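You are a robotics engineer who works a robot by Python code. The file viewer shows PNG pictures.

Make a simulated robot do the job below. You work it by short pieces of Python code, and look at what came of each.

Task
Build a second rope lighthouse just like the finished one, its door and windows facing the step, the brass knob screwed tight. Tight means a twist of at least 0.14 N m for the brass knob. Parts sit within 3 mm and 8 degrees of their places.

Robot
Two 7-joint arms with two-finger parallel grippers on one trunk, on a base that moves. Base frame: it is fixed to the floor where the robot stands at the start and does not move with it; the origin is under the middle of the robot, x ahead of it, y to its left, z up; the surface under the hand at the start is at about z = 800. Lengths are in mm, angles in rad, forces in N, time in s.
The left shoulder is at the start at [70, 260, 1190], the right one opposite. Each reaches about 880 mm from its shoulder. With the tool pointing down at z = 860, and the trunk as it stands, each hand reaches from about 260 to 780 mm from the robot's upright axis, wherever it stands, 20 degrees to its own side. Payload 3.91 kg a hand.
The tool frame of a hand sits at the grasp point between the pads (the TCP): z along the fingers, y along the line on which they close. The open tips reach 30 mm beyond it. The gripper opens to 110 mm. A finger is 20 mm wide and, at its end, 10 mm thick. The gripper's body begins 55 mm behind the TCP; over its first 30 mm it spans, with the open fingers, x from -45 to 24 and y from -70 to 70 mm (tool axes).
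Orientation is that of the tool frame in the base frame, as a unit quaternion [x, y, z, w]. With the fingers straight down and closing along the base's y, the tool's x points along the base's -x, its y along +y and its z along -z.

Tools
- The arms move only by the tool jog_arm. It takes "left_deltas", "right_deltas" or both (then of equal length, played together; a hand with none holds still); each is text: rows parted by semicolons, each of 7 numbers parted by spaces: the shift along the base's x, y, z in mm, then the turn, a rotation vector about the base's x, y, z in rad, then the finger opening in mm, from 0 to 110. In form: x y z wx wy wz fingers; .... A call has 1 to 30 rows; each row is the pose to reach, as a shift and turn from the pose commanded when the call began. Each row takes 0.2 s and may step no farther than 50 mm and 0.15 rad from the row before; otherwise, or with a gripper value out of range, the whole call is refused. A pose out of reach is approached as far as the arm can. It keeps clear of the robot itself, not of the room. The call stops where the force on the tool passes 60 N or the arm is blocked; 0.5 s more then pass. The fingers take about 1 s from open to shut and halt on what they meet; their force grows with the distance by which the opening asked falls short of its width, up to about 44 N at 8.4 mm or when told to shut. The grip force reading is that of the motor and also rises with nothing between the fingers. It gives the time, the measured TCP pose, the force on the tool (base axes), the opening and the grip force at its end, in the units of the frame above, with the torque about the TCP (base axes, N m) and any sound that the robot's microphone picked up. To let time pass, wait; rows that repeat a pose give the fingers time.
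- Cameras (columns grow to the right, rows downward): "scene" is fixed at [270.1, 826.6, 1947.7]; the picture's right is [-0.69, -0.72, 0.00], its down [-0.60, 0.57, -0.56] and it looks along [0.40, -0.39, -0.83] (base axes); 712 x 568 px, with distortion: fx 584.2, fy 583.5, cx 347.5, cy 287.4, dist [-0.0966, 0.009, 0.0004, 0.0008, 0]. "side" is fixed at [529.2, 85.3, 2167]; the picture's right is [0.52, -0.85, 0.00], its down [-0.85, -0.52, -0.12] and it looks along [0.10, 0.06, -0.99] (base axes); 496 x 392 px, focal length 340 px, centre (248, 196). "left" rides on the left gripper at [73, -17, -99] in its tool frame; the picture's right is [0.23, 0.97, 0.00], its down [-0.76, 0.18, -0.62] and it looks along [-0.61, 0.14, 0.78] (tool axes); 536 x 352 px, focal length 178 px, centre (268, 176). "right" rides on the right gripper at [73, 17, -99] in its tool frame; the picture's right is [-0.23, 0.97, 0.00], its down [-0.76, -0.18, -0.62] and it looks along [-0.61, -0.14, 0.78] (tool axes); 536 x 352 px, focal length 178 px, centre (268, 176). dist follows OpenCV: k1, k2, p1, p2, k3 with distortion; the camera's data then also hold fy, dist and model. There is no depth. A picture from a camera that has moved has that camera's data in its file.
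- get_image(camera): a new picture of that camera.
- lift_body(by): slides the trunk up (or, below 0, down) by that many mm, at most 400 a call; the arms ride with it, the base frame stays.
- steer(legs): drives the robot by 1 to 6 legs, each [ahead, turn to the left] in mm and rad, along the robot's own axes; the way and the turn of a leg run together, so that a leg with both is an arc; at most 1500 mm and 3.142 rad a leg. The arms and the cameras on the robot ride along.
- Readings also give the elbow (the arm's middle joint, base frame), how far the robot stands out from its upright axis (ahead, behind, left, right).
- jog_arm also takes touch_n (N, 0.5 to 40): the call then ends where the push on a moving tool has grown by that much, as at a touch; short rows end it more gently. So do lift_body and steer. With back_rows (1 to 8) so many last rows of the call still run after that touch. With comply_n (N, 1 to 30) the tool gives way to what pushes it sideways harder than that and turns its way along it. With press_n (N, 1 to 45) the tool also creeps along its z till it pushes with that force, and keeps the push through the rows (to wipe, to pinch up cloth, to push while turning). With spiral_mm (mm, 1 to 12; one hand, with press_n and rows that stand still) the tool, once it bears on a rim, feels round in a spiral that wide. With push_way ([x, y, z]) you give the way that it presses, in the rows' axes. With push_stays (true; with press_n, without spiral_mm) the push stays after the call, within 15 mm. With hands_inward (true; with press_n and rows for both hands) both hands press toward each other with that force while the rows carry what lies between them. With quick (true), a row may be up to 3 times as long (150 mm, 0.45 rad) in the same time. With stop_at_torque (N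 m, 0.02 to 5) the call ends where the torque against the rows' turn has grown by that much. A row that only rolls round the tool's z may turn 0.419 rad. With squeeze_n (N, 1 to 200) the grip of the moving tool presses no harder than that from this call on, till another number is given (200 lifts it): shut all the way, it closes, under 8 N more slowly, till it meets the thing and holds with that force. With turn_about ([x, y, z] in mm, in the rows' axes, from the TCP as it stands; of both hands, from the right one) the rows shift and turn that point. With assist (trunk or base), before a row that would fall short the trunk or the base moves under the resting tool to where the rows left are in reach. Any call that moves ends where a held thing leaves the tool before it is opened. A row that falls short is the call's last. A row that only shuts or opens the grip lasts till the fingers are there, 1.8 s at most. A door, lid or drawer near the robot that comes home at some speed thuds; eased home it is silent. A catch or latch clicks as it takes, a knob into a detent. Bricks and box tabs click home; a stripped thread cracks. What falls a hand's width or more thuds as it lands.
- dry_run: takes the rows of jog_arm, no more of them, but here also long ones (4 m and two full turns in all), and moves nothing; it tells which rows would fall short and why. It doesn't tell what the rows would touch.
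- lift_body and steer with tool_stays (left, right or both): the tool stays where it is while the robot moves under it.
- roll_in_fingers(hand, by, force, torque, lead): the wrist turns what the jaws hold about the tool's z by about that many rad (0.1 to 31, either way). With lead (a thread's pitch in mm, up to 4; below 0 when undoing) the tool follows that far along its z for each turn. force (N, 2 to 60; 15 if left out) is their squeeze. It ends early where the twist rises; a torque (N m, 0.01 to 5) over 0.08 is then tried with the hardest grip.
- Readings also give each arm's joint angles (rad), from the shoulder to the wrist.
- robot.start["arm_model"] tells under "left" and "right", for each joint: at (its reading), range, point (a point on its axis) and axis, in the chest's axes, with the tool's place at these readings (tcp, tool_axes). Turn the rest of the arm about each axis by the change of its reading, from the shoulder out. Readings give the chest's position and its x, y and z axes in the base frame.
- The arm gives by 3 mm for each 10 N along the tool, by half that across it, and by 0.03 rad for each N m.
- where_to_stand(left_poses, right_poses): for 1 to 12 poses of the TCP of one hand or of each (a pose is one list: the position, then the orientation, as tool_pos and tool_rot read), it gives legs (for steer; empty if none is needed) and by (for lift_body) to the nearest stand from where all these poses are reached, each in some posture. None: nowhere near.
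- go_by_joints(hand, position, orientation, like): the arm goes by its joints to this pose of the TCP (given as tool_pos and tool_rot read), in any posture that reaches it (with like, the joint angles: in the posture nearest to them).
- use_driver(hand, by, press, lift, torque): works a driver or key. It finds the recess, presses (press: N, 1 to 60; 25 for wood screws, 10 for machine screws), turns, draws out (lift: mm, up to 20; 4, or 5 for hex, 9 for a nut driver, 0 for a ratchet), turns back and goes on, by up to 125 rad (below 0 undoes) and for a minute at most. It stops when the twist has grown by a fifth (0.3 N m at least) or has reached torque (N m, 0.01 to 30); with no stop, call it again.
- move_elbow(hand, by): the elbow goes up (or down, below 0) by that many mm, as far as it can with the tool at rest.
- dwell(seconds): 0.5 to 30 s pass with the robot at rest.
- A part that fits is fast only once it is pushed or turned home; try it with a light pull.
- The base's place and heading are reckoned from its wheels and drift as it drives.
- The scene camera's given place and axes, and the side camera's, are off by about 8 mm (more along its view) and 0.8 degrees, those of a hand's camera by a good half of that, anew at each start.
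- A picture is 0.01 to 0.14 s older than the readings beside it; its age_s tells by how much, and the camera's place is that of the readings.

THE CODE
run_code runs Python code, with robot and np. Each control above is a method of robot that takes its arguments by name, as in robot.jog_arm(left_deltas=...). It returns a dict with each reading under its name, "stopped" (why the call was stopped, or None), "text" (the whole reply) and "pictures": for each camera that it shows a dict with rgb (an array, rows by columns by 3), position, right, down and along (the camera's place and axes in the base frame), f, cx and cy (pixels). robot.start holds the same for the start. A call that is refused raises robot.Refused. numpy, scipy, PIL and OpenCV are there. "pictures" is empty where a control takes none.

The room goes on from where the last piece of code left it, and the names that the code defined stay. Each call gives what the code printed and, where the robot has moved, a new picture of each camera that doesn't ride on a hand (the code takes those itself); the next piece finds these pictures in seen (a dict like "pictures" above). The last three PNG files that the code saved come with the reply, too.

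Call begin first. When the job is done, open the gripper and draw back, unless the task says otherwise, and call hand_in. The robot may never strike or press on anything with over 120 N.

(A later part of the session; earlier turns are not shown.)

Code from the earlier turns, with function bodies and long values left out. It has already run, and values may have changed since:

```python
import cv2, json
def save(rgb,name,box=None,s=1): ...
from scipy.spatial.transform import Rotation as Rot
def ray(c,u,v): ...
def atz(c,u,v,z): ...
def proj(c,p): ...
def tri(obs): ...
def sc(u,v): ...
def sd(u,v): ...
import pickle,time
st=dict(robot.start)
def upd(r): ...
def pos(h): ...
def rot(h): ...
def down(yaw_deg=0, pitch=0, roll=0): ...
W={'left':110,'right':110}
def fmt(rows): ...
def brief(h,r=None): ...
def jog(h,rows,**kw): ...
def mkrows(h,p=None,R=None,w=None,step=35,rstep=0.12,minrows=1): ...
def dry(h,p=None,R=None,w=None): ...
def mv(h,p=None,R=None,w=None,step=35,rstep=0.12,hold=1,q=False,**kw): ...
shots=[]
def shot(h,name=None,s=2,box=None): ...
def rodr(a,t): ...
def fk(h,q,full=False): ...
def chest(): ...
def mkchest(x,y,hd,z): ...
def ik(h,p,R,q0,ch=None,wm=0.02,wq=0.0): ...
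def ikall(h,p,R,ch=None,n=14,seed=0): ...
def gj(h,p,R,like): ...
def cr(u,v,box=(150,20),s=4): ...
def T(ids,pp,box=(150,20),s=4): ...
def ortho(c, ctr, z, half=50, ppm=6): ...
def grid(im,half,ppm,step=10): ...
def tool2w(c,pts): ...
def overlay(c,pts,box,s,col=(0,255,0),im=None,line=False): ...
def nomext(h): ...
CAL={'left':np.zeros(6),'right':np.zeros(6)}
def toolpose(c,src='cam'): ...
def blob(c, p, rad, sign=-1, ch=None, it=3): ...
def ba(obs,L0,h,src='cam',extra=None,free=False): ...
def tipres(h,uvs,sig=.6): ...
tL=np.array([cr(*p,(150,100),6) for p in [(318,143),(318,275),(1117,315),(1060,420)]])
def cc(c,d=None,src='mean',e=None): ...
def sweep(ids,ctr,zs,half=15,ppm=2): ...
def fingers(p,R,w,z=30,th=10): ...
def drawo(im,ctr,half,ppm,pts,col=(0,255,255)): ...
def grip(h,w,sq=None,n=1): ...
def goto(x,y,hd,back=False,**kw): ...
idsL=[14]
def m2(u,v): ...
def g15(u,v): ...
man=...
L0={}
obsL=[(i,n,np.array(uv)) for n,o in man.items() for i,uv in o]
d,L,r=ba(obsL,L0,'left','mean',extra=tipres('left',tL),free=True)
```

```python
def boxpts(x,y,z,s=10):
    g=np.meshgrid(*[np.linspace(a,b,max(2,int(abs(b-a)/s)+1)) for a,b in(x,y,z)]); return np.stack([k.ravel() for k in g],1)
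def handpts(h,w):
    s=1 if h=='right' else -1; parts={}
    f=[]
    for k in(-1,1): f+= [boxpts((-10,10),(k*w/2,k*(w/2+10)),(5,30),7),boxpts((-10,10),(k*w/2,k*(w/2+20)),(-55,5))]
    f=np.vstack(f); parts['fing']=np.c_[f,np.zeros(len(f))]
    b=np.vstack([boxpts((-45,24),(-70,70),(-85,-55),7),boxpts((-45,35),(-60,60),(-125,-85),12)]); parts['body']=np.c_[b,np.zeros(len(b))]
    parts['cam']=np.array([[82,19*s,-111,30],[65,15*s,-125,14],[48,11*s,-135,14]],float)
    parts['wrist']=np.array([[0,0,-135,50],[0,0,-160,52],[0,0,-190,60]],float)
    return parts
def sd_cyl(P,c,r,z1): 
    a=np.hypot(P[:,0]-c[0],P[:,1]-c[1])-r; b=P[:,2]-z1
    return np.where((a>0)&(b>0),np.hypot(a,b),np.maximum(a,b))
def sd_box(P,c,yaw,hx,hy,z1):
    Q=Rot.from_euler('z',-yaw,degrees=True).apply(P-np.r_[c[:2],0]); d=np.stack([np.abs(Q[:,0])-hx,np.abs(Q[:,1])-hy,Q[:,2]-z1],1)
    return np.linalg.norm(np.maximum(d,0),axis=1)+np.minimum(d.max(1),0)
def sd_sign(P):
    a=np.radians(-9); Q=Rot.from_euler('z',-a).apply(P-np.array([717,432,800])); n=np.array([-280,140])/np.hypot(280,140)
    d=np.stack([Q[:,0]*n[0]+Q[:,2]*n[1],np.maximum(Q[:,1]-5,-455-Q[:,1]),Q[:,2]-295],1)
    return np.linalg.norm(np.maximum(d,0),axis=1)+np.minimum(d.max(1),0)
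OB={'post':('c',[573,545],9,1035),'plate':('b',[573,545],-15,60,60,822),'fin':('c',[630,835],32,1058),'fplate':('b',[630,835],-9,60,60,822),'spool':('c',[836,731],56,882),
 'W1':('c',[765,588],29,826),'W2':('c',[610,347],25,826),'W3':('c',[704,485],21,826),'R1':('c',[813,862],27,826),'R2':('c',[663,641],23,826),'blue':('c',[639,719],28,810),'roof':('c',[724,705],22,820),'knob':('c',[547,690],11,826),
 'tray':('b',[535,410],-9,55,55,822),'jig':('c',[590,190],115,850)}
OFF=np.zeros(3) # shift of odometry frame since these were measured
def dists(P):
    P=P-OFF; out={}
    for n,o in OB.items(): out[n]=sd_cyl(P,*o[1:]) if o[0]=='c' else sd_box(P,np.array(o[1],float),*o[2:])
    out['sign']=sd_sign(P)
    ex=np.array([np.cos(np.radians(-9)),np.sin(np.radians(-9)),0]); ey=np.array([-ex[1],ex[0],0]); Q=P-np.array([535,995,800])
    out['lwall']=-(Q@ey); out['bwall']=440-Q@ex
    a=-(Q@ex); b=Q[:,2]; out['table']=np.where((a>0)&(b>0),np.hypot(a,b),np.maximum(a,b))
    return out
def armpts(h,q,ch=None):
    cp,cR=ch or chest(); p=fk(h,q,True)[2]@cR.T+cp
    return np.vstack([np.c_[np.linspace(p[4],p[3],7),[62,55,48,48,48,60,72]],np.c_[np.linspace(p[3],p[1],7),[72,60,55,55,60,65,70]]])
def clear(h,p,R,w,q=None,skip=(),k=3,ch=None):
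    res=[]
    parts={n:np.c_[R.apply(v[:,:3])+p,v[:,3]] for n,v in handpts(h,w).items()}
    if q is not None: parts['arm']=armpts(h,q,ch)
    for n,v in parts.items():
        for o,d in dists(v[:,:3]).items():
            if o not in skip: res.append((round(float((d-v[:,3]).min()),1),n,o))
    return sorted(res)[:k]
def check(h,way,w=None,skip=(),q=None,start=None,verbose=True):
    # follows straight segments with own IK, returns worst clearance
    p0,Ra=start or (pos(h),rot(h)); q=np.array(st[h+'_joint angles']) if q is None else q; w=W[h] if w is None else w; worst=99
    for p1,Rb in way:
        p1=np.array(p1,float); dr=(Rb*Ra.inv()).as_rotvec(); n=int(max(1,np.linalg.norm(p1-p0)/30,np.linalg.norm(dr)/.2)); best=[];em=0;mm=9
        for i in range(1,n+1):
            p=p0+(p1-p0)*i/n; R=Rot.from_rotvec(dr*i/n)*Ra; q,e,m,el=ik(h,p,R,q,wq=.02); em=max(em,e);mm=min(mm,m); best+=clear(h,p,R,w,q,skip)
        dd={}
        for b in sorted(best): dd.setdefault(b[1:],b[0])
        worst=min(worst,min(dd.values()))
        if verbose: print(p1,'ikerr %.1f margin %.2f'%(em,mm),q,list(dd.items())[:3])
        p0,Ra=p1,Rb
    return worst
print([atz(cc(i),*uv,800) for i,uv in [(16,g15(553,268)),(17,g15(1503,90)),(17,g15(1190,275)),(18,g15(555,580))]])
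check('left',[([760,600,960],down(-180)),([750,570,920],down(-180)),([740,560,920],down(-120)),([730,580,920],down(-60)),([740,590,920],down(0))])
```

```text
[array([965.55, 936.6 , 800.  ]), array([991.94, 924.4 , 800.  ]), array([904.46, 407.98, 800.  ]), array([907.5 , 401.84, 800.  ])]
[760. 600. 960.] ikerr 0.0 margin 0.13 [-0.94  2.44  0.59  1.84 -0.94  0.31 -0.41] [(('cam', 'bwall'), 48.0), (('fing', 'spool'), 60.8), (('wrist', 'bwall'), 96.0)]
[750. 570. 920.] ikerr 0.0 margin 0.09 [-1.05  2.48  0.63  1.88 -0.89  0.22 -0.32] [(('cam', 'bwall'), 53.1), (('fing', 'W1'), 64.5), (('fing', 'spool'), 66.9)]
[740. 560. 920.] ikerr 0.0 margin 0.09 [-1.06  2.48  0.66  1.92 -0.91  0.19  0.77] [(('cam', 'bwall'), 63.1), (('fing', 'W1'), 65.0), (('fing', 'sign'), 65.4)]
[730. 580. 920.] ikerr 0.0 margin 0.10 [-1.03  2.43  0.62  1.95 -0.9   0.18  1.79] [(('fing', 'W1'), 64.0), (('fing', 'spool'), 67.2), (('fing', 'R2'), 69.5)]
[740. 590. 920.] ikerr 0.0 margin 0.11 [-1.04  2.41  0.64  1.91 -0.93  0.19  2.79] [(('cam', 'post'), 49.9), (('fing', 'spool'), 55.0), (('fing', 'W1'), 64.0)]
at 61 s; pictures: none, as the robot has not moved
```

```python
import inspect
_d=dists
def dists(P):
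    o=_d(P); o['bwall']=o['bwall']+15; return o
def tilt(psi,th): return down(180+psi,-th)
def tcp_for(g,R,zg): return np.array(g,float)-R.apply([0,0,zg])
print(tilt(0,60).apply([0,0,1]),tilt(0,60).apply([73,0,-99]))
t0=time.time()
qd=np.array([1.6,.7,-2,1.4,-1.2,.3,0]); qt=np.array([.8,.8,-1.2,1.9,-.1,-1,-1.5])
for (x,y,hd,z) in [(196,302,-9,1190),(80,220,0,1190),(80,220,0,1300),(100,150,10,1250),(150,150,20,1250),(60,300,-10,1250),(20,250,0,1250)]:
    ch=mkchest(x,y,hd,z); out=[]
    for p in [[765,588,833],[724,705,833],[610,347,833],[565,690,833],[573,545,1090]]:
        q,e,m,el=ik('left',p,down(-170),qd,ch); out.append('%.0f/%.2f'%(e,m))
    for psi in(-11,20):
      out.append('|')
      for g in [[565,690,817],[573,545,839],[573,545,950],[573,545,1070]]:
        R=tilt(psi,60); q,e,m,el=ik('left',tcp_for(g,R,18),R,qt,ch); out.append('%.0f/%.2f'%(e,m))
    print((x,y,hd,z),' '.join(out),q,el)
print(time.time()-t0)
```

```text
[ 0.87 -0.   -0.5 ] [-49.24   0.   112.72]
(196, 302, -9, 1190) 0/0.32 0/0.28 0/0.38 0/0.20 2/0.00 | 0/0.17 12/0.00 93/0.00 141/0.00 | 0/0.00 31/0.00 112/0.00 178/0.00 [ 1.82  0.67 -2.56  2.51  0.92 -2.01 -1.52] [ 641.51  717.55 1240.21]
(80, 220, 0, 1190) 0/0.20 0/0.34 0/0.37 0/0.29 0/0.23 | 0/0.54 0/0.28 0/0.06 13/0.00 | 0/0.40 0/0.25 0/0.03 27/0.00 [ 0.83  0.85 -0.9   2.51  0.44 -2.01 -2.31] [ 360.98  748.08 1023.81]
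(80, 220, 0, 1300) 9/0.00 2/0.00 0/0.37 0/0.40 0/0.27 | 0/0.86 0/0.59 0/0.28 0/0.05 | 0/0.65 0/0.07 0/0.25 0/0.01 [ 0.68  0.97 -1.06  2.5   0.01 -1.78 -1.69] [ 310.28  776.29 1125.27]
(100, 150, 10, 1250) 24/0.00 24/0.00 0/0.37 0/0.36 0/0.28 | 0/0.90 0/0.57 0/0.31 0/0.15 | 0/0.71 0/0.38 0/0.23 0/0.05 [ 0.94  0.96 -1.32  2.46  0.73 -1.69 -2.37] [ 270.15  740.34 1112.87]
(150, 150, 20, 1250) 23/0.00 23/0.00 0/0.35 0/0.36 0/0.33 | 0/0.89 0/0.56 0/0.31 0/0.14 | 0/0.70 0/0.33 0/0.22 0/0.04 [ 0.98  0.8  -1.37  2.47  0.67 -1.69 -2.38] [ 265.39  736.34 1096.3 ]
(60, 300, -10, 1250) 0/0.34 0/0.34 0/0.37 0/0.34 0/0.24 | 0/0.55 0/0.35 0/0.06 39/0.00 | 0/0.35 0/0.17 0/0.09 34/0.00 [ 1.57  0.89 -2.16  2.51  0.62 -2.01 -1.58] [ 477.55  771.08 1232.6 ]
(20, 250, 0, 1250) 34/0.00 23/0.00 0/0.34 0/0.36 0/0.28 | 0/0.78 0/0.56 0/0.31 0/0.14 | 0/0.68 0/0.00 0/0.31 0/0.14 [ 0.87  0.8  -1.1   2.37  0.32 -1.87 -2.06] [ 315.28  763.28 1079.43]
8.472771406173706
at 61 s; pictures: none, as the robot has not moved
```

```python
def omap(c,ctr,z,half,ppm,step=50):
    im=ortho(c,ctr,z,half,ppm).copy()
    for x in np.arange(np.ceil((ctr[0]-half)/step)*step,ctr[0]+half,step):
        for y in np.arange(np.ceil((ctr[1]-half)/step)*step,ctr[1]+half,step):
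            cv2.drawMarker(im,(int((ctr[1]+half-y)*ppm),int((ctr[0]+half-x)*ppm)),(0,255,0),0,7,1)
        cv2.putText(im,'%d'%x,(2,int((ctr[0]+half-x)*ppm)),0,.45,(255,255,0),1)
    for y in np.arange(np.ceil((ctr[1]-half)/step)*step,ctr[1]+half,step): cv2.putText(im,'%d'%y,(int((ctr[1]+half-y)*ppm)-12,12),0,.45,(255,255,0),1)
    return im
save(omap(cc(14),(700,620),812,360,1.7),'a.png')
print(np.array(st['right_joint angles']))
check('right',[([620,250,1000],down(100)),([657,412,960],down(130)),([657,412,835],down(130))],w=50)
```

```text
[ 2.43  0.65 -2.08  2.19 -1.23  0.57  1.3 ]
[ 620.  250. 1000.] ikerr 0.0 margin 0.29 [ 2.07 -0.07 -1.94  1.86 -1.04  0.37  1.6 ] [(('fing', 'sign'), 103.7), (('body', 'sign'), 108.1), (('fing', 'jig'), 120.0)]
[657. 412. 960.] ikerr 20.1 margin 0.00 [ 1.73 -0.4  -1.65  1.24 -1.4   0.17  0.8 ] [(('fing', 'sign'), 81.1), (('body', 'sign'), 89.1), (('cam', 'sign'), 97.2)]
[657. 412. 835.] ikerr 22.6 margin 0.00 [ 1.35 -0.4  -1.59  1.08 -1.44 -0.22  0.6 ] [(('fing', 'table'), 5.0), (('fing', 'W2'), 10.0), (('fing', 'W3'), 20.4)]
at 61 s; pictures: a.png
```

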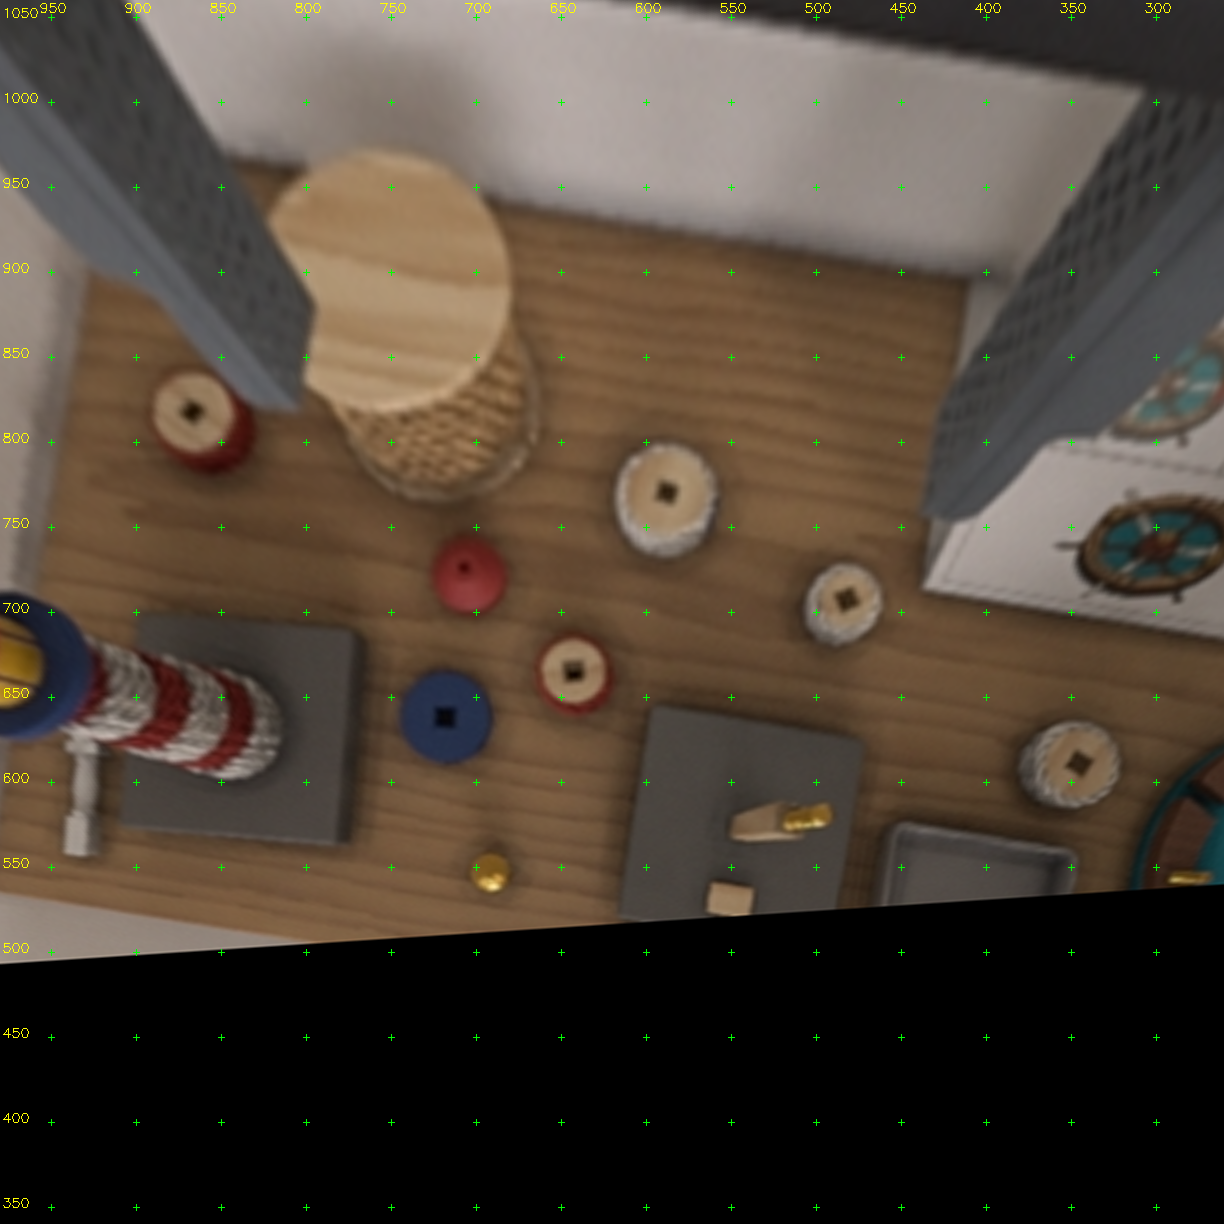

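```python
OB['plate']=('b',[573,545],-9,62,62,822); OB['fplate']=('b',[632,838],-4,64,64,822); OB['tray']=('b',[515,412],-9,57,57,824); OB['jig']=('c',[555,195],115,850); OB['spool']=('c',[832,727],60,885)
mv('left',[680,560,1180],down(-180))
r=upd(robot.steer(legs=[[0,float(np.radians(19))]])); print(r['stopped'],st['robot x, y, heading']); brief('left'); brief('right')
check('right',[([610,300,1000],down(110)),([640,412,960],down(125)),([640,412,835],down(125))],w=50)
```

```text
left t 62.9 pos [ 677.7  558.5 1180.5] ypr [-179.89    0.23    0.  ] F [0.1, 0.5, 0.0] T [0.02, 0.02, 0.02] w 110.0 g 0.1 stop None 
None [192.8, 301.6, 0.164]
left t 65.0 pos [ 573.3  697.2 1180.7] ypr [-161.47    0.23    0.04] F [0.7, 0.2, 0.6] T [-0.01, 0.0, -0.02] w 110.0 g 0.1 stop None 
right t 65.0 pos [ 654.9  109.  1117.8] ypr [109.06   0.25  -0.04] F [-0.9, -0.7, 0.2] T [-0.01, -0.02, 0.0] w 35.7 g 17.4 stop None 
[ 610.  300. 1000.] ikerr 0.0 margin 0.29 [ 2.09  0.14 -1.96  2.11 -1.04  0.29  1.76] [(('fing', 'sign'), 108.5), (('body', 'sign'), 119.5), (('fing', 'jig'), 120.0)]
[640. 412. 960.] ikerr 0.0 margin 0.26 [ 1.97 -0.14 -1.99  1.67 -1.05  0.34  1.37] [(('body', 'post'), 93.4), (('fing', 'sign'), 94.6), (('body', 'sign'), 101.4)]
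[640. 412. 835.] ikerr 0.0 margin 0.23 [ 1.65 -0.17 -2.04  1.54 -1.09  0.09  1.27] [(('fing', 'table'), 5.0), (('fing', 'W2'), 7.2), (('fing', 'tray'), 27.8)]
at 65 s; pictures: scene, side
```

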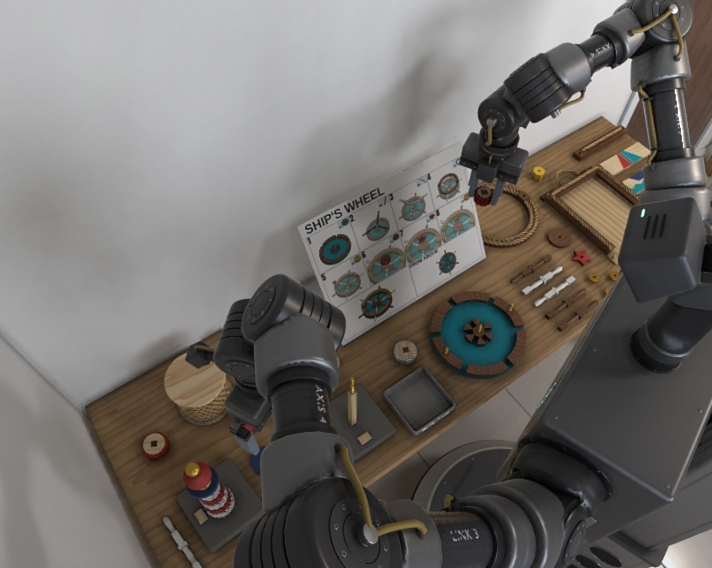

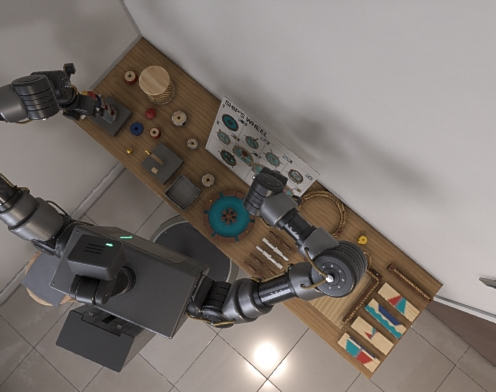

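```python
check('right',[([610,300,1000],down(90)),([645,415,900],down(70)),([645,415,835],down(70))],w=50)
mv('right',[610,300,1000],down(90)); shot('right')
mv('right',[645,415,900],down(70)); c=shot('right','a.png',3,(50,0,486,240))
save(omap(cc(c),(645,415),812,130,3.5,20),'b.png')
```

```text
[ 610.  300. 1000.] ikerr 0.0 margin 0.29 [ 2.09  0.14 -1.96  2.11 -1.05  0.29  2.11] [(('fing', 'sign'), 108.2), (('body', 'sign'), 118.6), (('fing', 'jig'), 120.0)]
[645. 415. 900.] ikerr 0.0 margin 0.25 [ 1.8  -0.15 -2.    1.6  -1.11  0.21  2.27] [(('fing', 'tray'), 57.6), (('body', 'post'), 58.3), (('fing', 'sign'), 60.1)]
[645. 415. 835.] ikerr 0.0 margin 0.24 [ 1.64 -0.17 -2.02  1.51 -1.12  0.09  2.19] [(('fing', 'table'), 5.0), (('fing', 'tray'), 25.6), (('fing', 'sign'), 31.0)]
right t 67.1 pos [606.4 297.7 998.9] ypr [90.08 -0.16 -0.  ] F [-0.5, -1.2, -0.5] T [0.01, 0.02, 0.0] w 35.7 g 17.0 stop None 
SHORT time: 67.1
left_tool_pos: [573.1, 696.9, 1180.8]
left_tool_rot: [0.987, 0.161, 0.002, 0.0]
left_force: [-0.3, 0.2, 0.1]
left_wrist_torque: [0.03, -0.02, -0.01]
left_width: 110.0
left_grasp_force: 0.1
left_joint angles: [-0.445, 2.489, 0.752, 2.011, -1.223, 0.738, -0.286]
left_elbow: [340.4, 801.4, 1465.7]
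right_tool_pos: [606.4, 297.7, 998.9]
right_tool_rot: [0.708, -0.707, -0.001, -0.001]
right_force: [-0.5, -1.2, -0.5]
right_wrist_torque: [0.01, 0.02, 0.0]
right_width: 35.7
right_grasp_force: 17.0
right_joint angles: [2.082, 0.143, -1.957, 2.131, -1.047, 0.272, 2.126]
right_elbow: [641.4, 84
shot 20 right
right t 68.8 pos [645.7 417.2 901.4] ypr [69.54  0.25  0.04] F [0.3, 0.1, 0.0] T [0.03, 0.03, 0.0] w 35.7 g 17.1 stop None 
shot 21 right
at 69 s; pictures: scene, side, a.png, b.png
```

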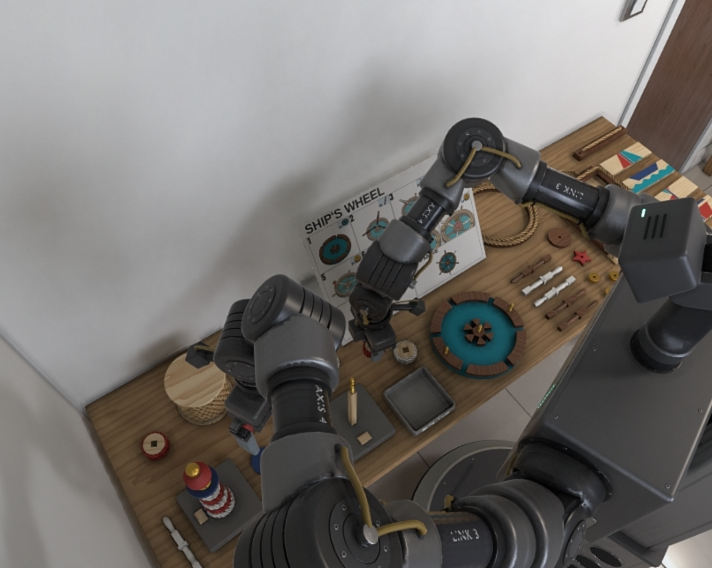

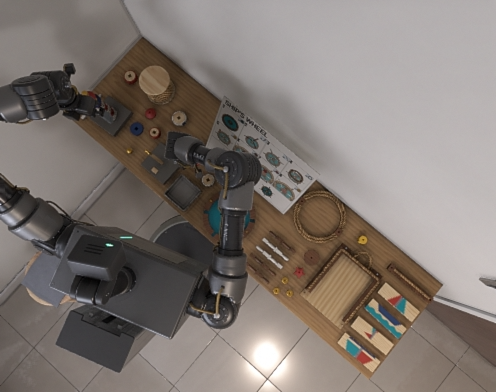

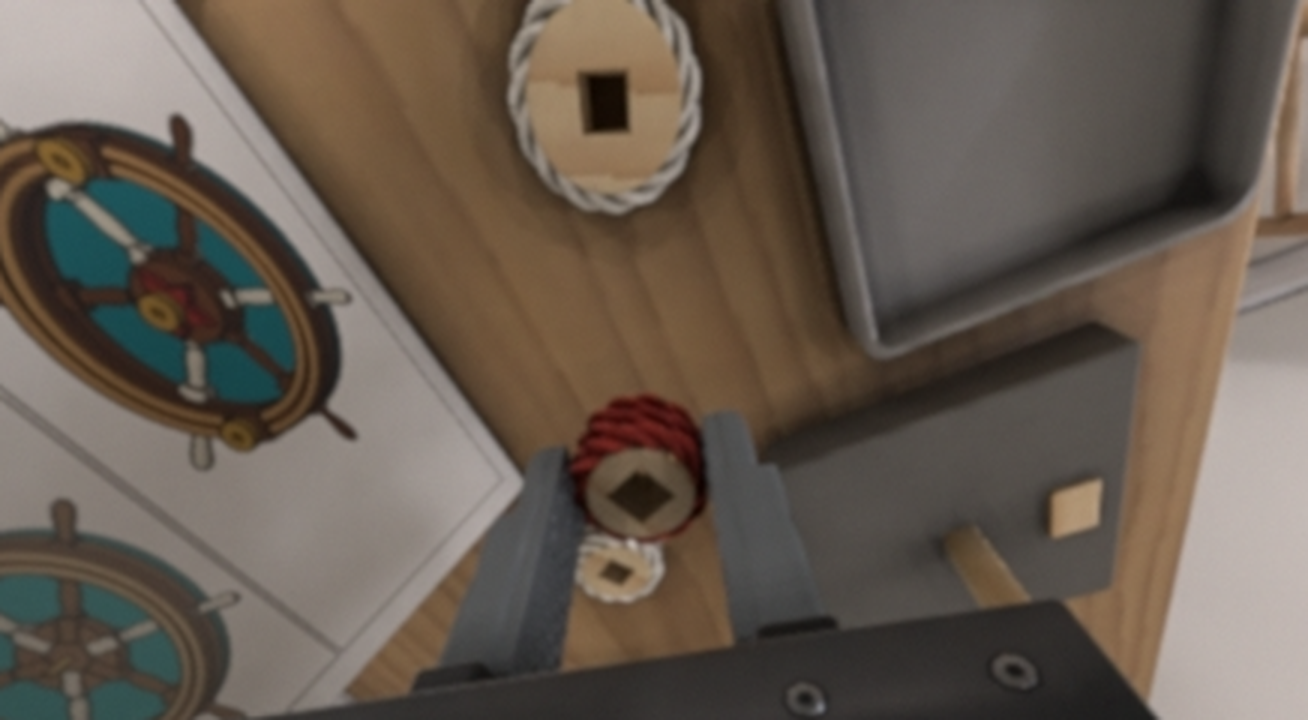

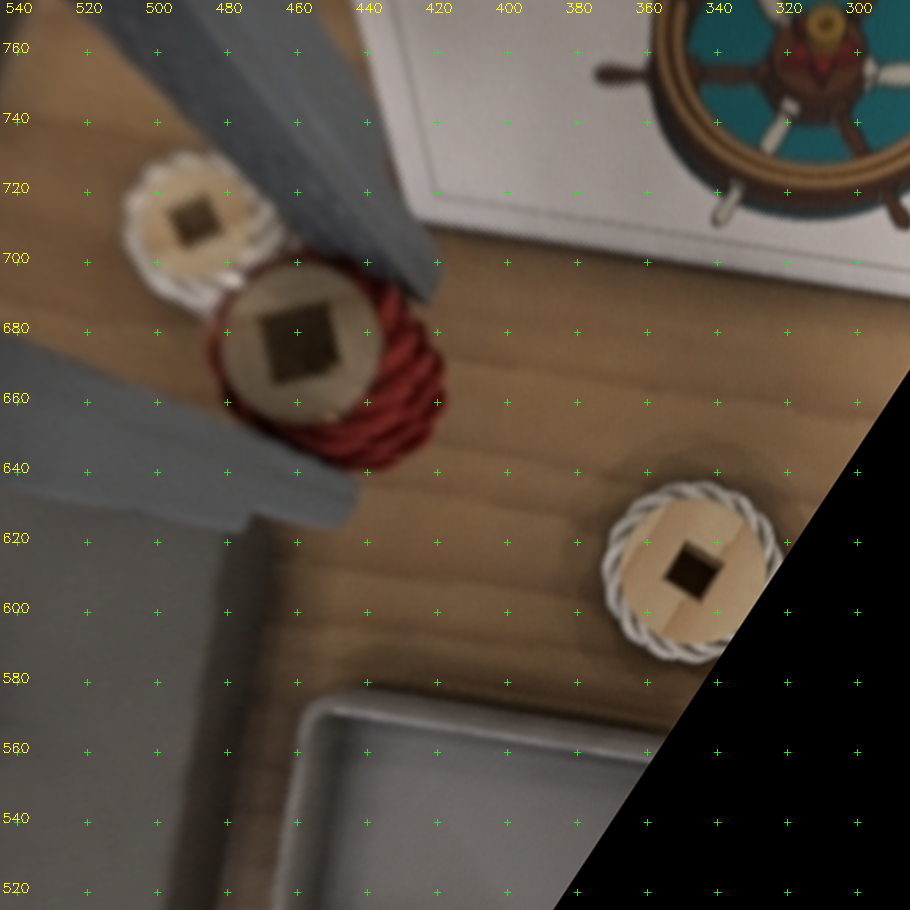

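```python
def mv(h,p=None,R=None,w=None,step=35,rstep=0.12,hold=2,q=False,**kw):
    for _ in range(6):
        rows=mkrows(h,p,R,w,step,rstep)
        last=len(rows)+hold<=30
        rows=rows+[rows[-1]]*hold if last else rows[:28]
        r=jog(h,rows,**kw)
        if last or r['stopped']: break
    if not q or r['stopped']: brief(h,r)
    if not r['stopped'] and ((p is not None and np.linalg.norm(pos(h)-p)>7) or (R is not None and (R*rot(h).inv()).magnitude()>.04)): print('SHORT!',st[h+'_joint angles']); raise RuntimeError('short')
    return r
def touchdown(h,dz,tn=2.0,step=2.0,dxy=(0,0)):
    n=int(np.ceil(dz/step)); r=jog(h,[[dxy[0]*i/n,dxy[1]*i/n,-dz*i/n,0,0,0,W[h]] for i in range(1,n+1)],touch_n=tn); brief(h,r); return r
mv('right',[645,415,845],down(70),step=20)
r=touchdown('right',14,2.5,1.0)
print(r['text'][:300])
```

```text
right t 69.8 pos [646.7 414.8 843.8] ypr [70.21 -0.12 -0.23] F [0.4, -0.8, -0.4] T [0.03, 0.01, -0.06] w 35.7 g 16.6 stop None 
right t 72.1 pos [646.3 416.4 837. ] ypr [70.21 -0.19 -0.13] F [0.0, 0.5, 0.0] T [0.02, 0.03, -0.01] w 35.7 g 16.9 stop stopped in row 9 (right hand): the force on the tool changed by as much as was asked; the commanded pose now lies on the row's line, as far along as the tool got 
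time: 72.1
left_tool_pos: [573.2, 698.5, 1179.5]
left_tool_rot: [0.987, 0.161, 0.002, 0.001]
left_force: [-0.1, -0.3, 0.5]
left_wrist_torque: [-0.04, -0.03, 0.01]
left_width: 110.0
left_grasp_force: 0.0
left_joint angles: [-0.445, 2.489, 0.752, 2.011, -1.223, 0.738, -0.286]
left_elbow: [342.5, 804.0
at 72 s; pictures: scene, side
```

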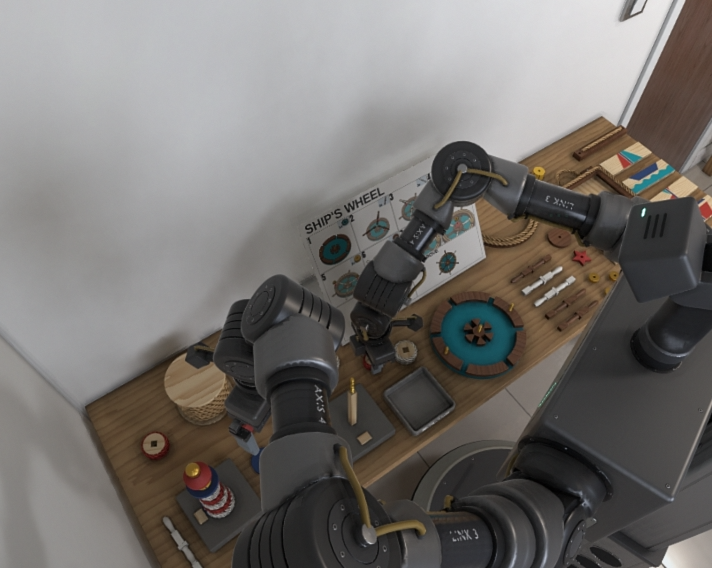

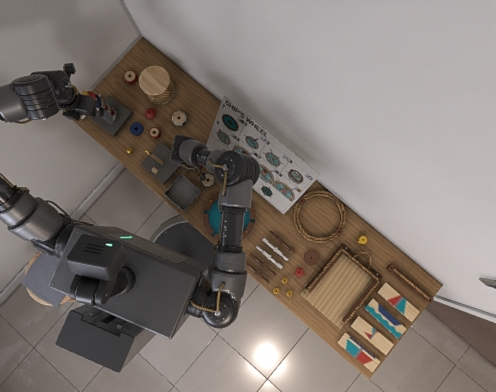

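```python
def rel(h,d,w=None,n=1,hold=2,dr=(0,0,0),q=False,**kw):
    w=W[h] if w is None else w; d=np.array(d,float); dr=np.array(dr,float)
    rows=[list(d*i/n)+list(dr*i/n)+[w] for i in range(1,n+1)]; r=jog(h,rows+[rows[-1]]*hold,**kw)
    if not q or r['stopped']: print(h,pos(h),'F',st[h+'_force'],'mean',r.get(h+'_mean force'),'T',st[h+'_wrist_torque'],'w',st[h+'_width'],'stop',r['stopped'] and r['stopped'][:70],sounds(r))
    return r
def sounds(r): return [l for l in r['text'].split('\n') if any(k in l.lower() for k in('sound','heard','thud','click','micro'))]
for k in range(4):
    r=rel('right',[0,0,-1],hold=3)
    if r['right_mean force'][2]>2: break
```

```text
right [646.6 416.3 836.9] F [-0.8, -0.2, 3.6] mean [-0.92, 0.39, 2.89] T [0.04, 0.04, 0.0] w 35.7 stop None []
at 73 s; pictures: scene, side
```

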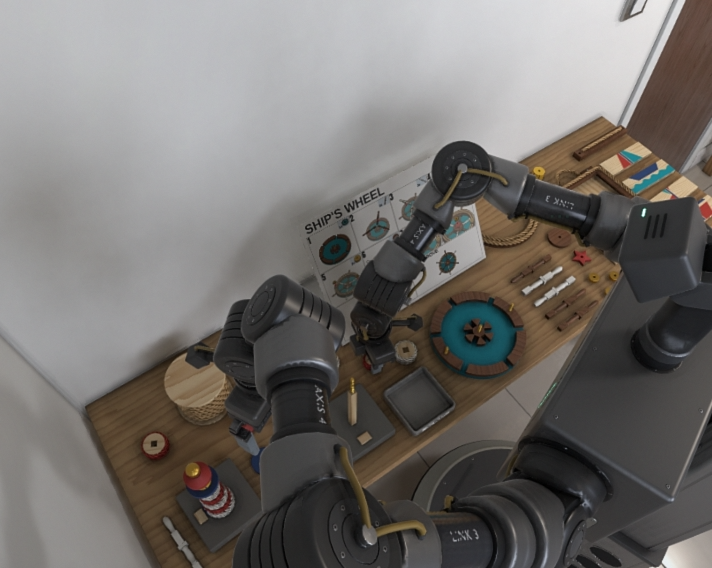

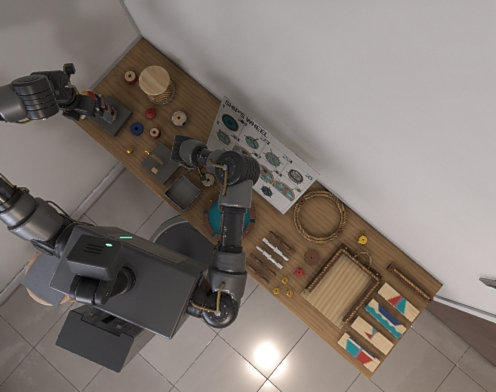

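```python
rel('right',[0,0,0.5],w=52,hold=3)
mv('right',[646,416,900],down(70),step=20)
rel('right',[0,0,0],w=110,hold=1)
way=[([640,370,900],down(70,15)),([625,325,905],down(70,25)),([610,300,1000],down(60,0)),([600,-50,1020],down(30)),([670,-280,950],down(10))]
check('right',way)
ims=[]
for p,R in way[:2]:
    mv('right',p,R); ims.append(shot('right')['rgb'][:220,130:420])
save(np.hstack(ims),'a.png',None,2.7)
for p,R in way[2:]: mv('right',p,R)
c=shot('right','b.png')
```

```text
right [646.4 414.7 837.5] F [0.0, -0.1, 0.8] mean [0.21, -0.04, 0.2] T [0.0, 0.0, -0.02] w 51.6 stop None []
right t 75.7 pos [646.7 415.7 899.4] ypr [70.05  0.09  0.07] F [0.0, 0.7, -0.3] T [-0.03, -0.01, 0.0] w 51.6 g 0.1 stop None 
right [647.3 415.9 898.9] F [-0.7, 0.6, 0.2] mean [-0.03, -0.02, 0.15] T [-0.04, -0.01, 0.0] w 109.7 stop None []
[640. 370. 900.] ikerr 0.0 margin 0.49 [ 1.75  0.12 -1.96  1.96 -0.98 -0.15  2.31] [(('fing', 'sign'), 32.2), (('fing', 'tray'), 45.3), (('fing', 'W2'), 47.3)]
[625. 325. 905.] ikerr 0.0 margin 0.31 [ 1.68  0.34 -1.91  2.2  -0.93 -0.39  2.27] [(('fing', 'sign'), 41.5), (('fing', 'jig'), 45.1), (('fing', 'W2'), 48.7)]
[ 610.  300. 1000.] ikerr 0.0 margin 0.31 [ 2.05  0.15 -1.92  2.11 -1.1   0.27  2.63] [(('fing', 'sign'), 58.7), (('fing', 'jig'), 62.3), (('fing', 'W2'), 81.4)]
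[ 600.  -50. 1020.] ikerr 0.1 margin 0.03 [ 2.44  1.16 -2.28  2.43 -1.41  0.29  2.38] [(('fing', 'sign'), 80.7), (('body', 'sign'), 92.0), (('fing', 'jig'), 121.8)]
[ 670. -280.  950.] ikerr 10.9 margin 0.00 [ 2.45  1.41 -2.55  1.57 -1.47  0.13  1.67] [(('body', 'bwall'), 56.9), (('wrist', 'bwall'), 62.2), (('arm', 'bwall'), 64.1)]
right t 78.0 pos [639.5 369.9 899. ] ypr [ 70.22 -15.36  -0.13] F [-0.5, 1.1, 0.5] T [-0.01, -0.03, -0.03] w 109.7 g 0.0 stop None 
shot 22 right
right t 79.3 pos [624.1 326.  905.3] ypr [ 69.8  -24.7    0.09] F [0.0, -0.3, 0.9] T [0.05, 0.03, -0.05] w 109.7 g 0.1 stop None 
shot 23 right
right t 80.8 pos [610.6 299.2 998.8] ypr [60.  0.  0.] F [0.8, -0.1, -0.2] T [-0.04, -0.02, 0.0] w 109.7 g 0.1 stop None 
right t 83.9 pos [ 598.8  -48.9 1023.2] ypr [30.27  0.11  0.03] F [-0.5, -0.1, -0.7] T [-0.01, 0.02, -0.01] w 109.7 g 0.0 stop None 
right t 85.1 pos [ 628.9 -134.7  992.7] ypr [22.73  0.    0.  ] F [0.1, 0.0, -0.3] T [-0.02, -0.02, -0.05] w 109.7 g 0.0 stop None 
SHORT! [2.597, 1.304, -2.55, 2.173, -1.464, 0.202, 2.094]
Traceback (most recent call last):
  File "code28", line 11, in <module>
    for p,R in way[2:]: mv('right',p,R)
                        ~~^^^^^^^^^^^^^
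  File "code26", line 10, in mv
    if not r['stopped'] and ((p is not None and np.linalg.norm(pos(h)-p)>7) or (R is not None and (R*rot(h).inv()).magnitude()>.04)): print('SHORT!',st[h+'_joint angles']); raise RuntimeError('short')
                                                                                                                                                                             ^^^^^^^^^^^^^^^^^^^^^^^^^^^
RuntimeError: short
at 85 s; pictures: scene, side, a.png
```

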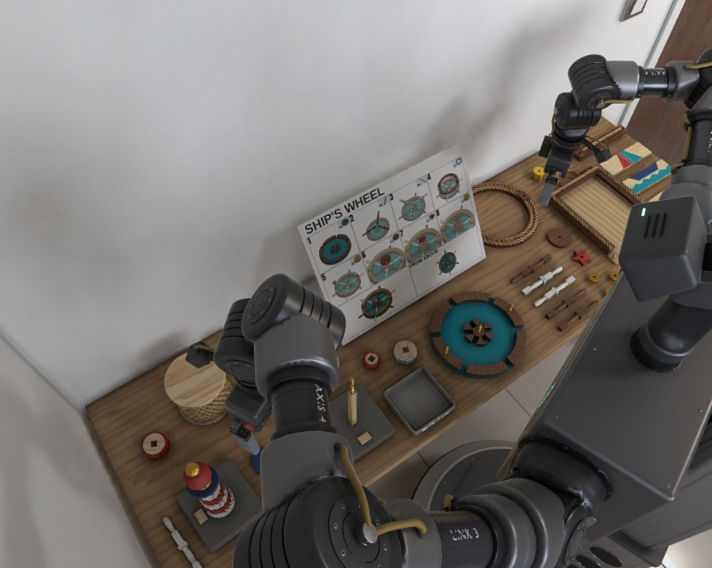

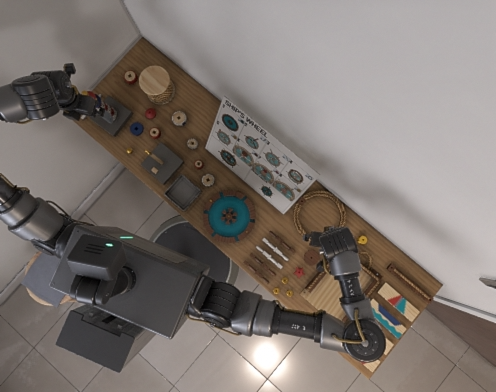

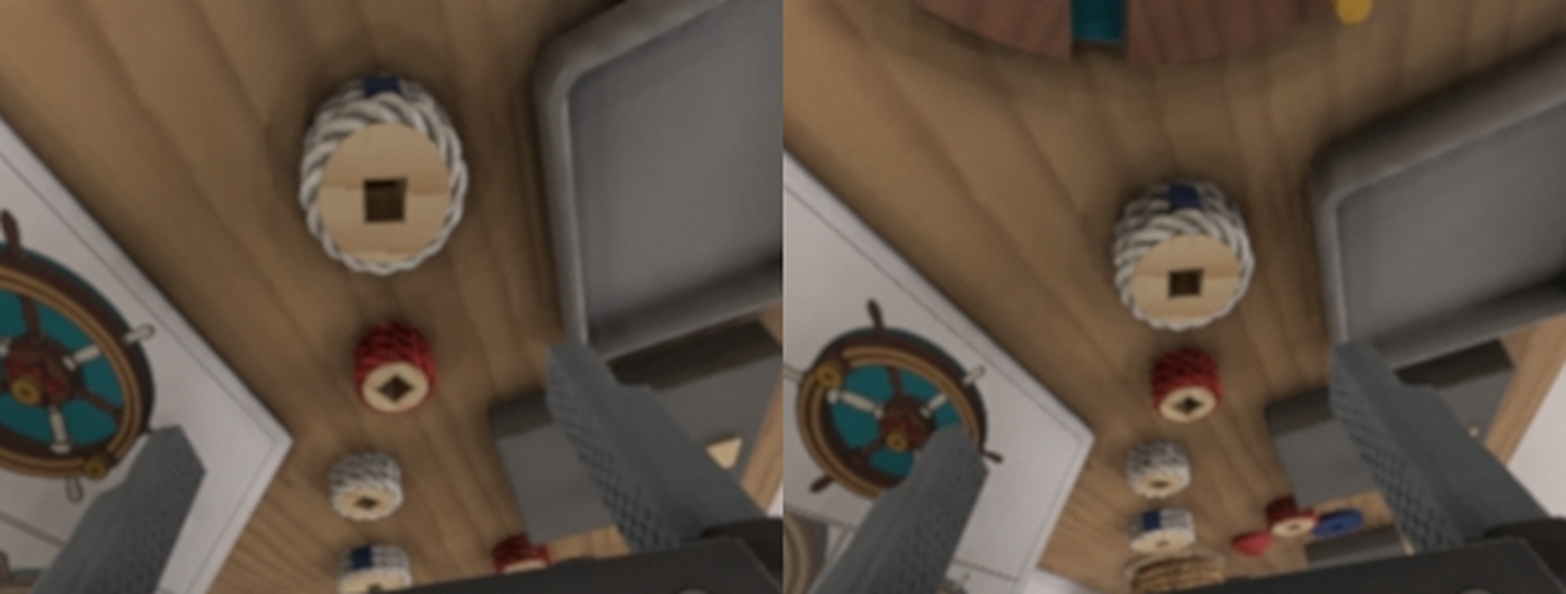

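```python
OB['R3']=('c',[646,415],19,826)
r=upd(robot.steer(legs=[[0,float(np.radians(-23))]])); print(r['stopped'],st['robot x, y, heading']); brief('left'); brief('right')
way=[([560,-250,990],down(0)),([670,-280,930],down(-5))]
check('right',way)
for p,R in way: mv('right',p,R)
c=shot('right','b.png')
print(st['right_joint angles'])
```

```text
None [194.4, 298.4, -0.247]
left t 87.1 pos [ 699.4  515.  1181. ] ypr [174.96   0.23  -0.01] F [0.9, 1.2, 0.4] T [0.02, -0.01, 0.01] w 110.0 g 0.0 stop None 
right t 87.1 pos [ 419.  -271.9  995.4] ypr [-1.38  0.    0.  ] F [-0.5, -0.4, 0.1] T [0.05, 0.02, 0.03] w 109.7 g 0.0 stop None 
[ 560. -250.  990.] ikerr 0.0 margin 0.06 [ 2.16  0.94 -2.28  1.81 -1.29  0.27  2.11] [(('fing', 'table'), 160.0), (('wrist', 'bwall'), 175.5), (('body', 'bwall'), 180.2)]
[ 670. -280.  930.] ikerr 0.0 margin 0.21 [ 1.85  0.69 -2.21  1.22 -1.2   0.36  1.94] [(('wrist', 'bwall'), 62.2), (('arm', 'bwall'), 71.9), (('body', 'bwall'), 72.4)]
right t 88.7 pos [ 556.7 -250.7  988.9] ypr [ 0.   -0.23 -0.11] F [0.0, -0.3, 0.0] T [0.06, -0.03, 0.01] w 109.7 g 0.0 stop None 
right t 90.5 pos [ 670.4 -281.5  929.9] ypr [-4.81  0.    0.  ] F [-0.4, 0.4, 0.0] T [-0.01, -0.02, 0.01] w 109.7 g 0.0 stop None 
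shot 24 right
[1.873, 0.677, -2.269, 1.227, -1.166, 0.387, 1.953]
at 90 s; pictures: scene, side, b.png
```

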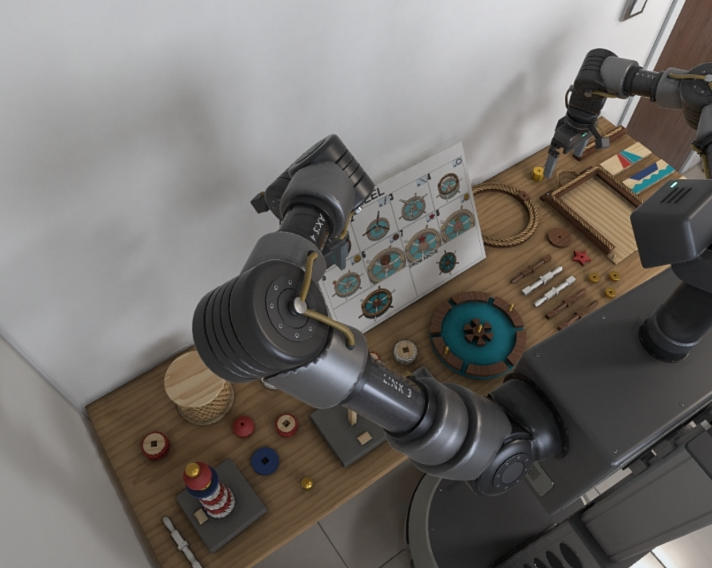

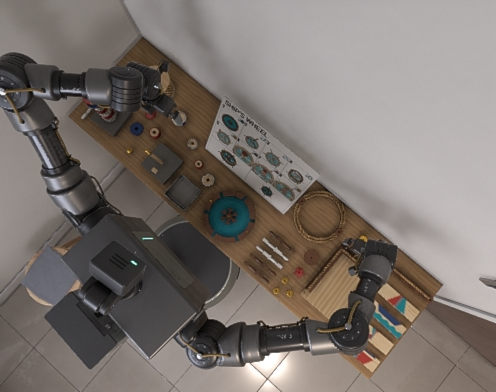

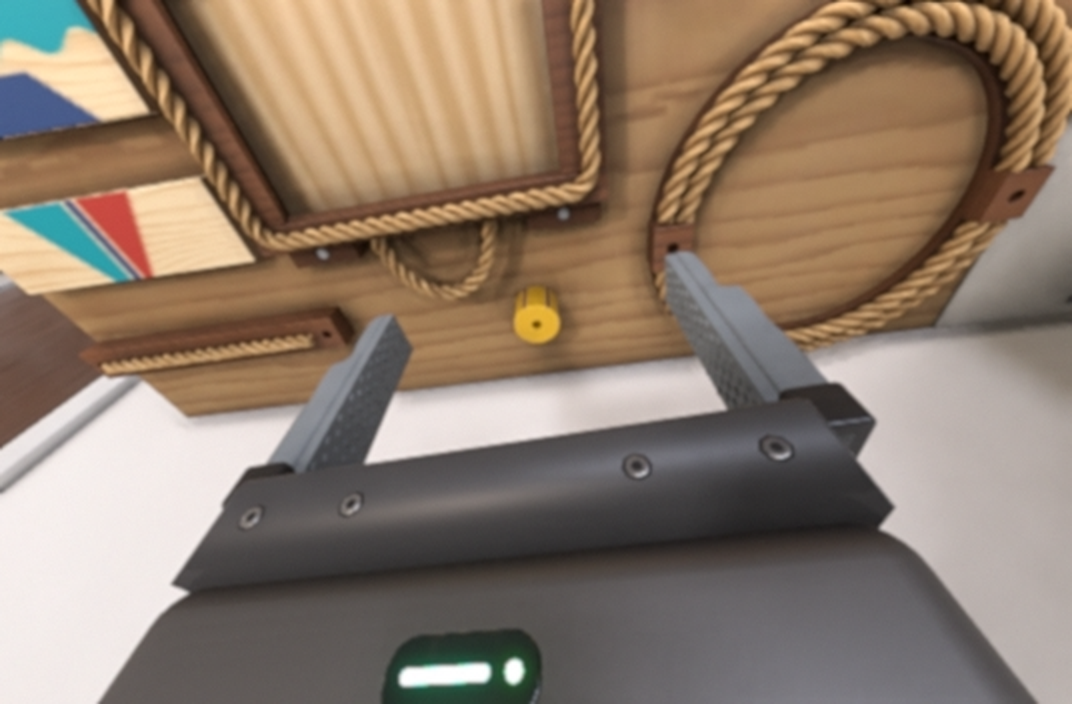

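```python
c=cc(24); p=blob(c,atz(c,*m2(537,323),826),3.4,-1,1)[1]; print(p, atz(c,*m2(600,362),800))
R=down(-9,10); g=np.r_[p[:2],815]
t=tcp_for(g,R,19)
mv('right',t+[0,0,45],R,w=60)
c=cc(shot('right')); p=blob(c,p,3.4,-1,1)[1]; print(p)
g=np.r_[p[:2],816]; t=tcp_for(g,R,19)
mv('right',t,R,step=8,touch_n=5)
c=cc(shot('right','a.png',4,(150,20,400,230))); p=blob(c,p,3.4,-1,1)[1]; print(p, c['tR'].inv().apply(p-c['tp']))
```

```text
[ 727.64 -296.36  826.  ] [ 797.56 -262.88  800.  ]
right t 92.1 pos [ 726.8 -296.3  878.2] ypr [-9.21 -9.67 -0.03] F [-0.3, 0.2, -0.4] T [0.0, -0.03, -0.02] w 82.0 g 0.0 stop None 
shot 25 right
[ 729.83 -296.56  826.  ]
right t 95.0 pos [ 725.7 -292.9  834.2] ypr [ -8.77 -10.11   0.2 ] F [0.1, -0.7, 0.7] T [-0.02, 0.0, -0.01] w 60.4 g 0.0 stop None 
shot 26 right
[ 726.96 -295.45  826.  ] [ 0.26 -2.02  8.31]
at 95 s; pictures: scene, side, a.png
```

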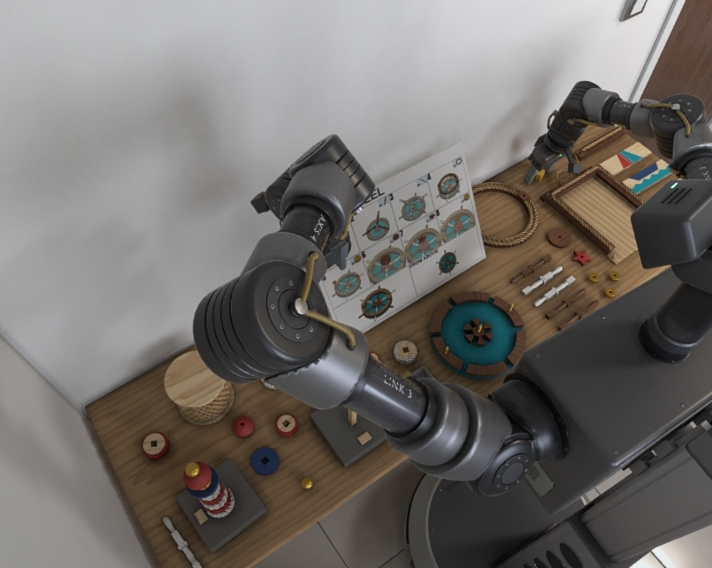

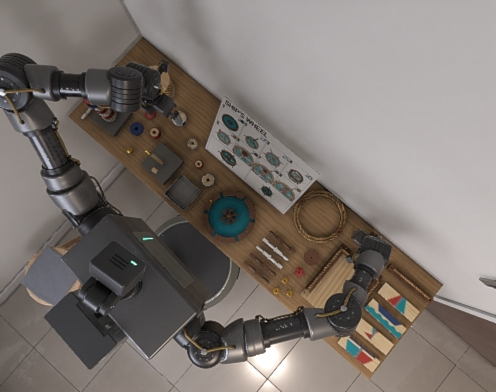

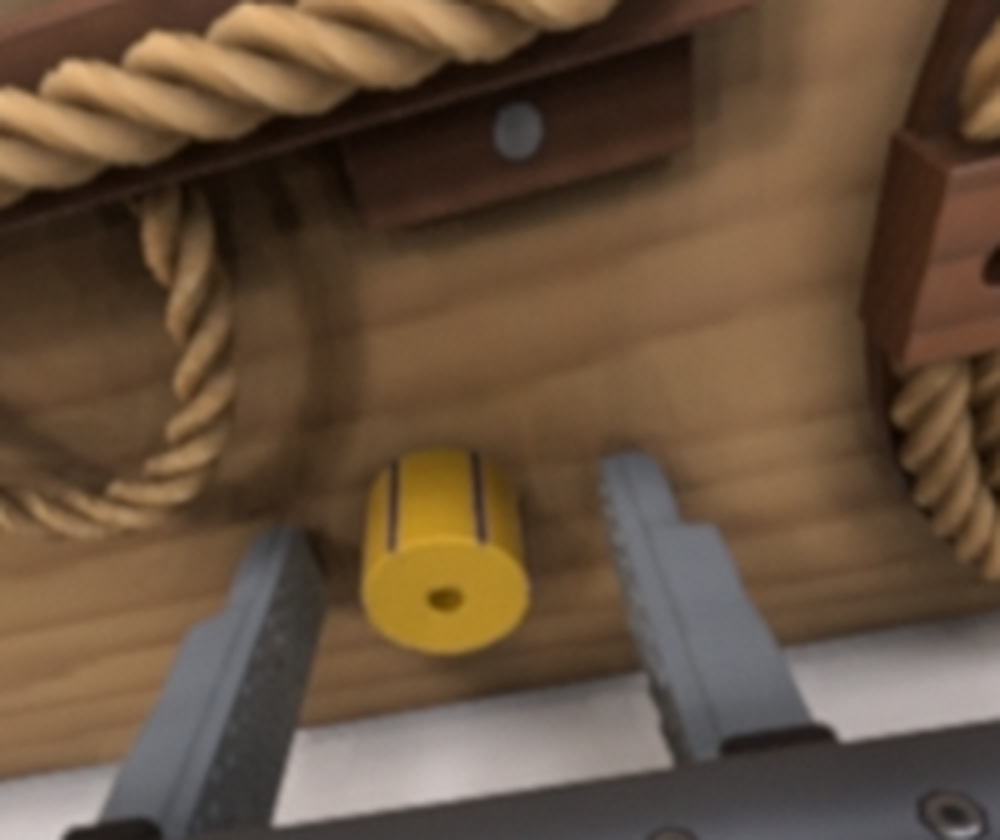

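```python
rel('right',[0,-2,0])
r=grip('right',0,15,2); lantern_grip=(pos('right'),rot('right'))
rel('right',[-3,0,30],n=3)
mv('right',[620,-270,960],down(-9,10))
c=shot('right','a.png',4,(150,20,400,230))
way=[([520,-150,1060],down(0,10))]
check('right',way); mv('right',*way[0]); print(st['right_joint angles'],st['right_elbow'])
```

```text
right [ 724.9 -296.8  834.9] F [0.1, -0.7, -0.4] mean [-0.17, -0.21, -0.28] T [0.02, -0.01, -0.01] w 60.4 stop None []
right t 98.5 pos [ 725.  -296.5  835.1] ypr [ -8.77 -10.     0.19] F [0.0, -0.3, -0.3] T [-0.01, -0.02, 0.0] w 30.0 g 12.4 stop None 
right [ 721.9 -296.5  865.4] F [-0.2, 0.3, 0.1] mean [0.13, -0.25, -0.01] T [0.03, 0.0, -0.02] w 30.0 stop None []
right t 101.7 pos [ 620.6 -267.7  961.3] ypr [-9.31 -9.92 -0.23] F [-0.4, -0.1, -0.1] T [-0.01, -0.02, 0.01] w 30.0 g 12.1 stop None 
shot 27 right
[ 520. -150. 1060.] ikerr 0.0 margin 0.17 [ 2.36  0.99 -2.13  2.3  -1.29  0.24  2.58] [(('fing', 'table'), 146.4), (('body', 'bwall'), 156.2), (('wrist', 'bwall'), 165.3)]
right t 103.7 pos [ 519.5 -149.9 1058.7] ypr [ 0.22 -9.98  0.1 ] F [-0.4, -0.5, 0.1] T [-0.02, 0.0, 0.02] w 30.0 g 12.2 stop None 
[2.314, 1.004, -2.061, 2.297, -1.335, 0.241, 2.574] [295.9, -309.9, 1337.5]
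at 104 s; pictures: scene, side, a.png
```

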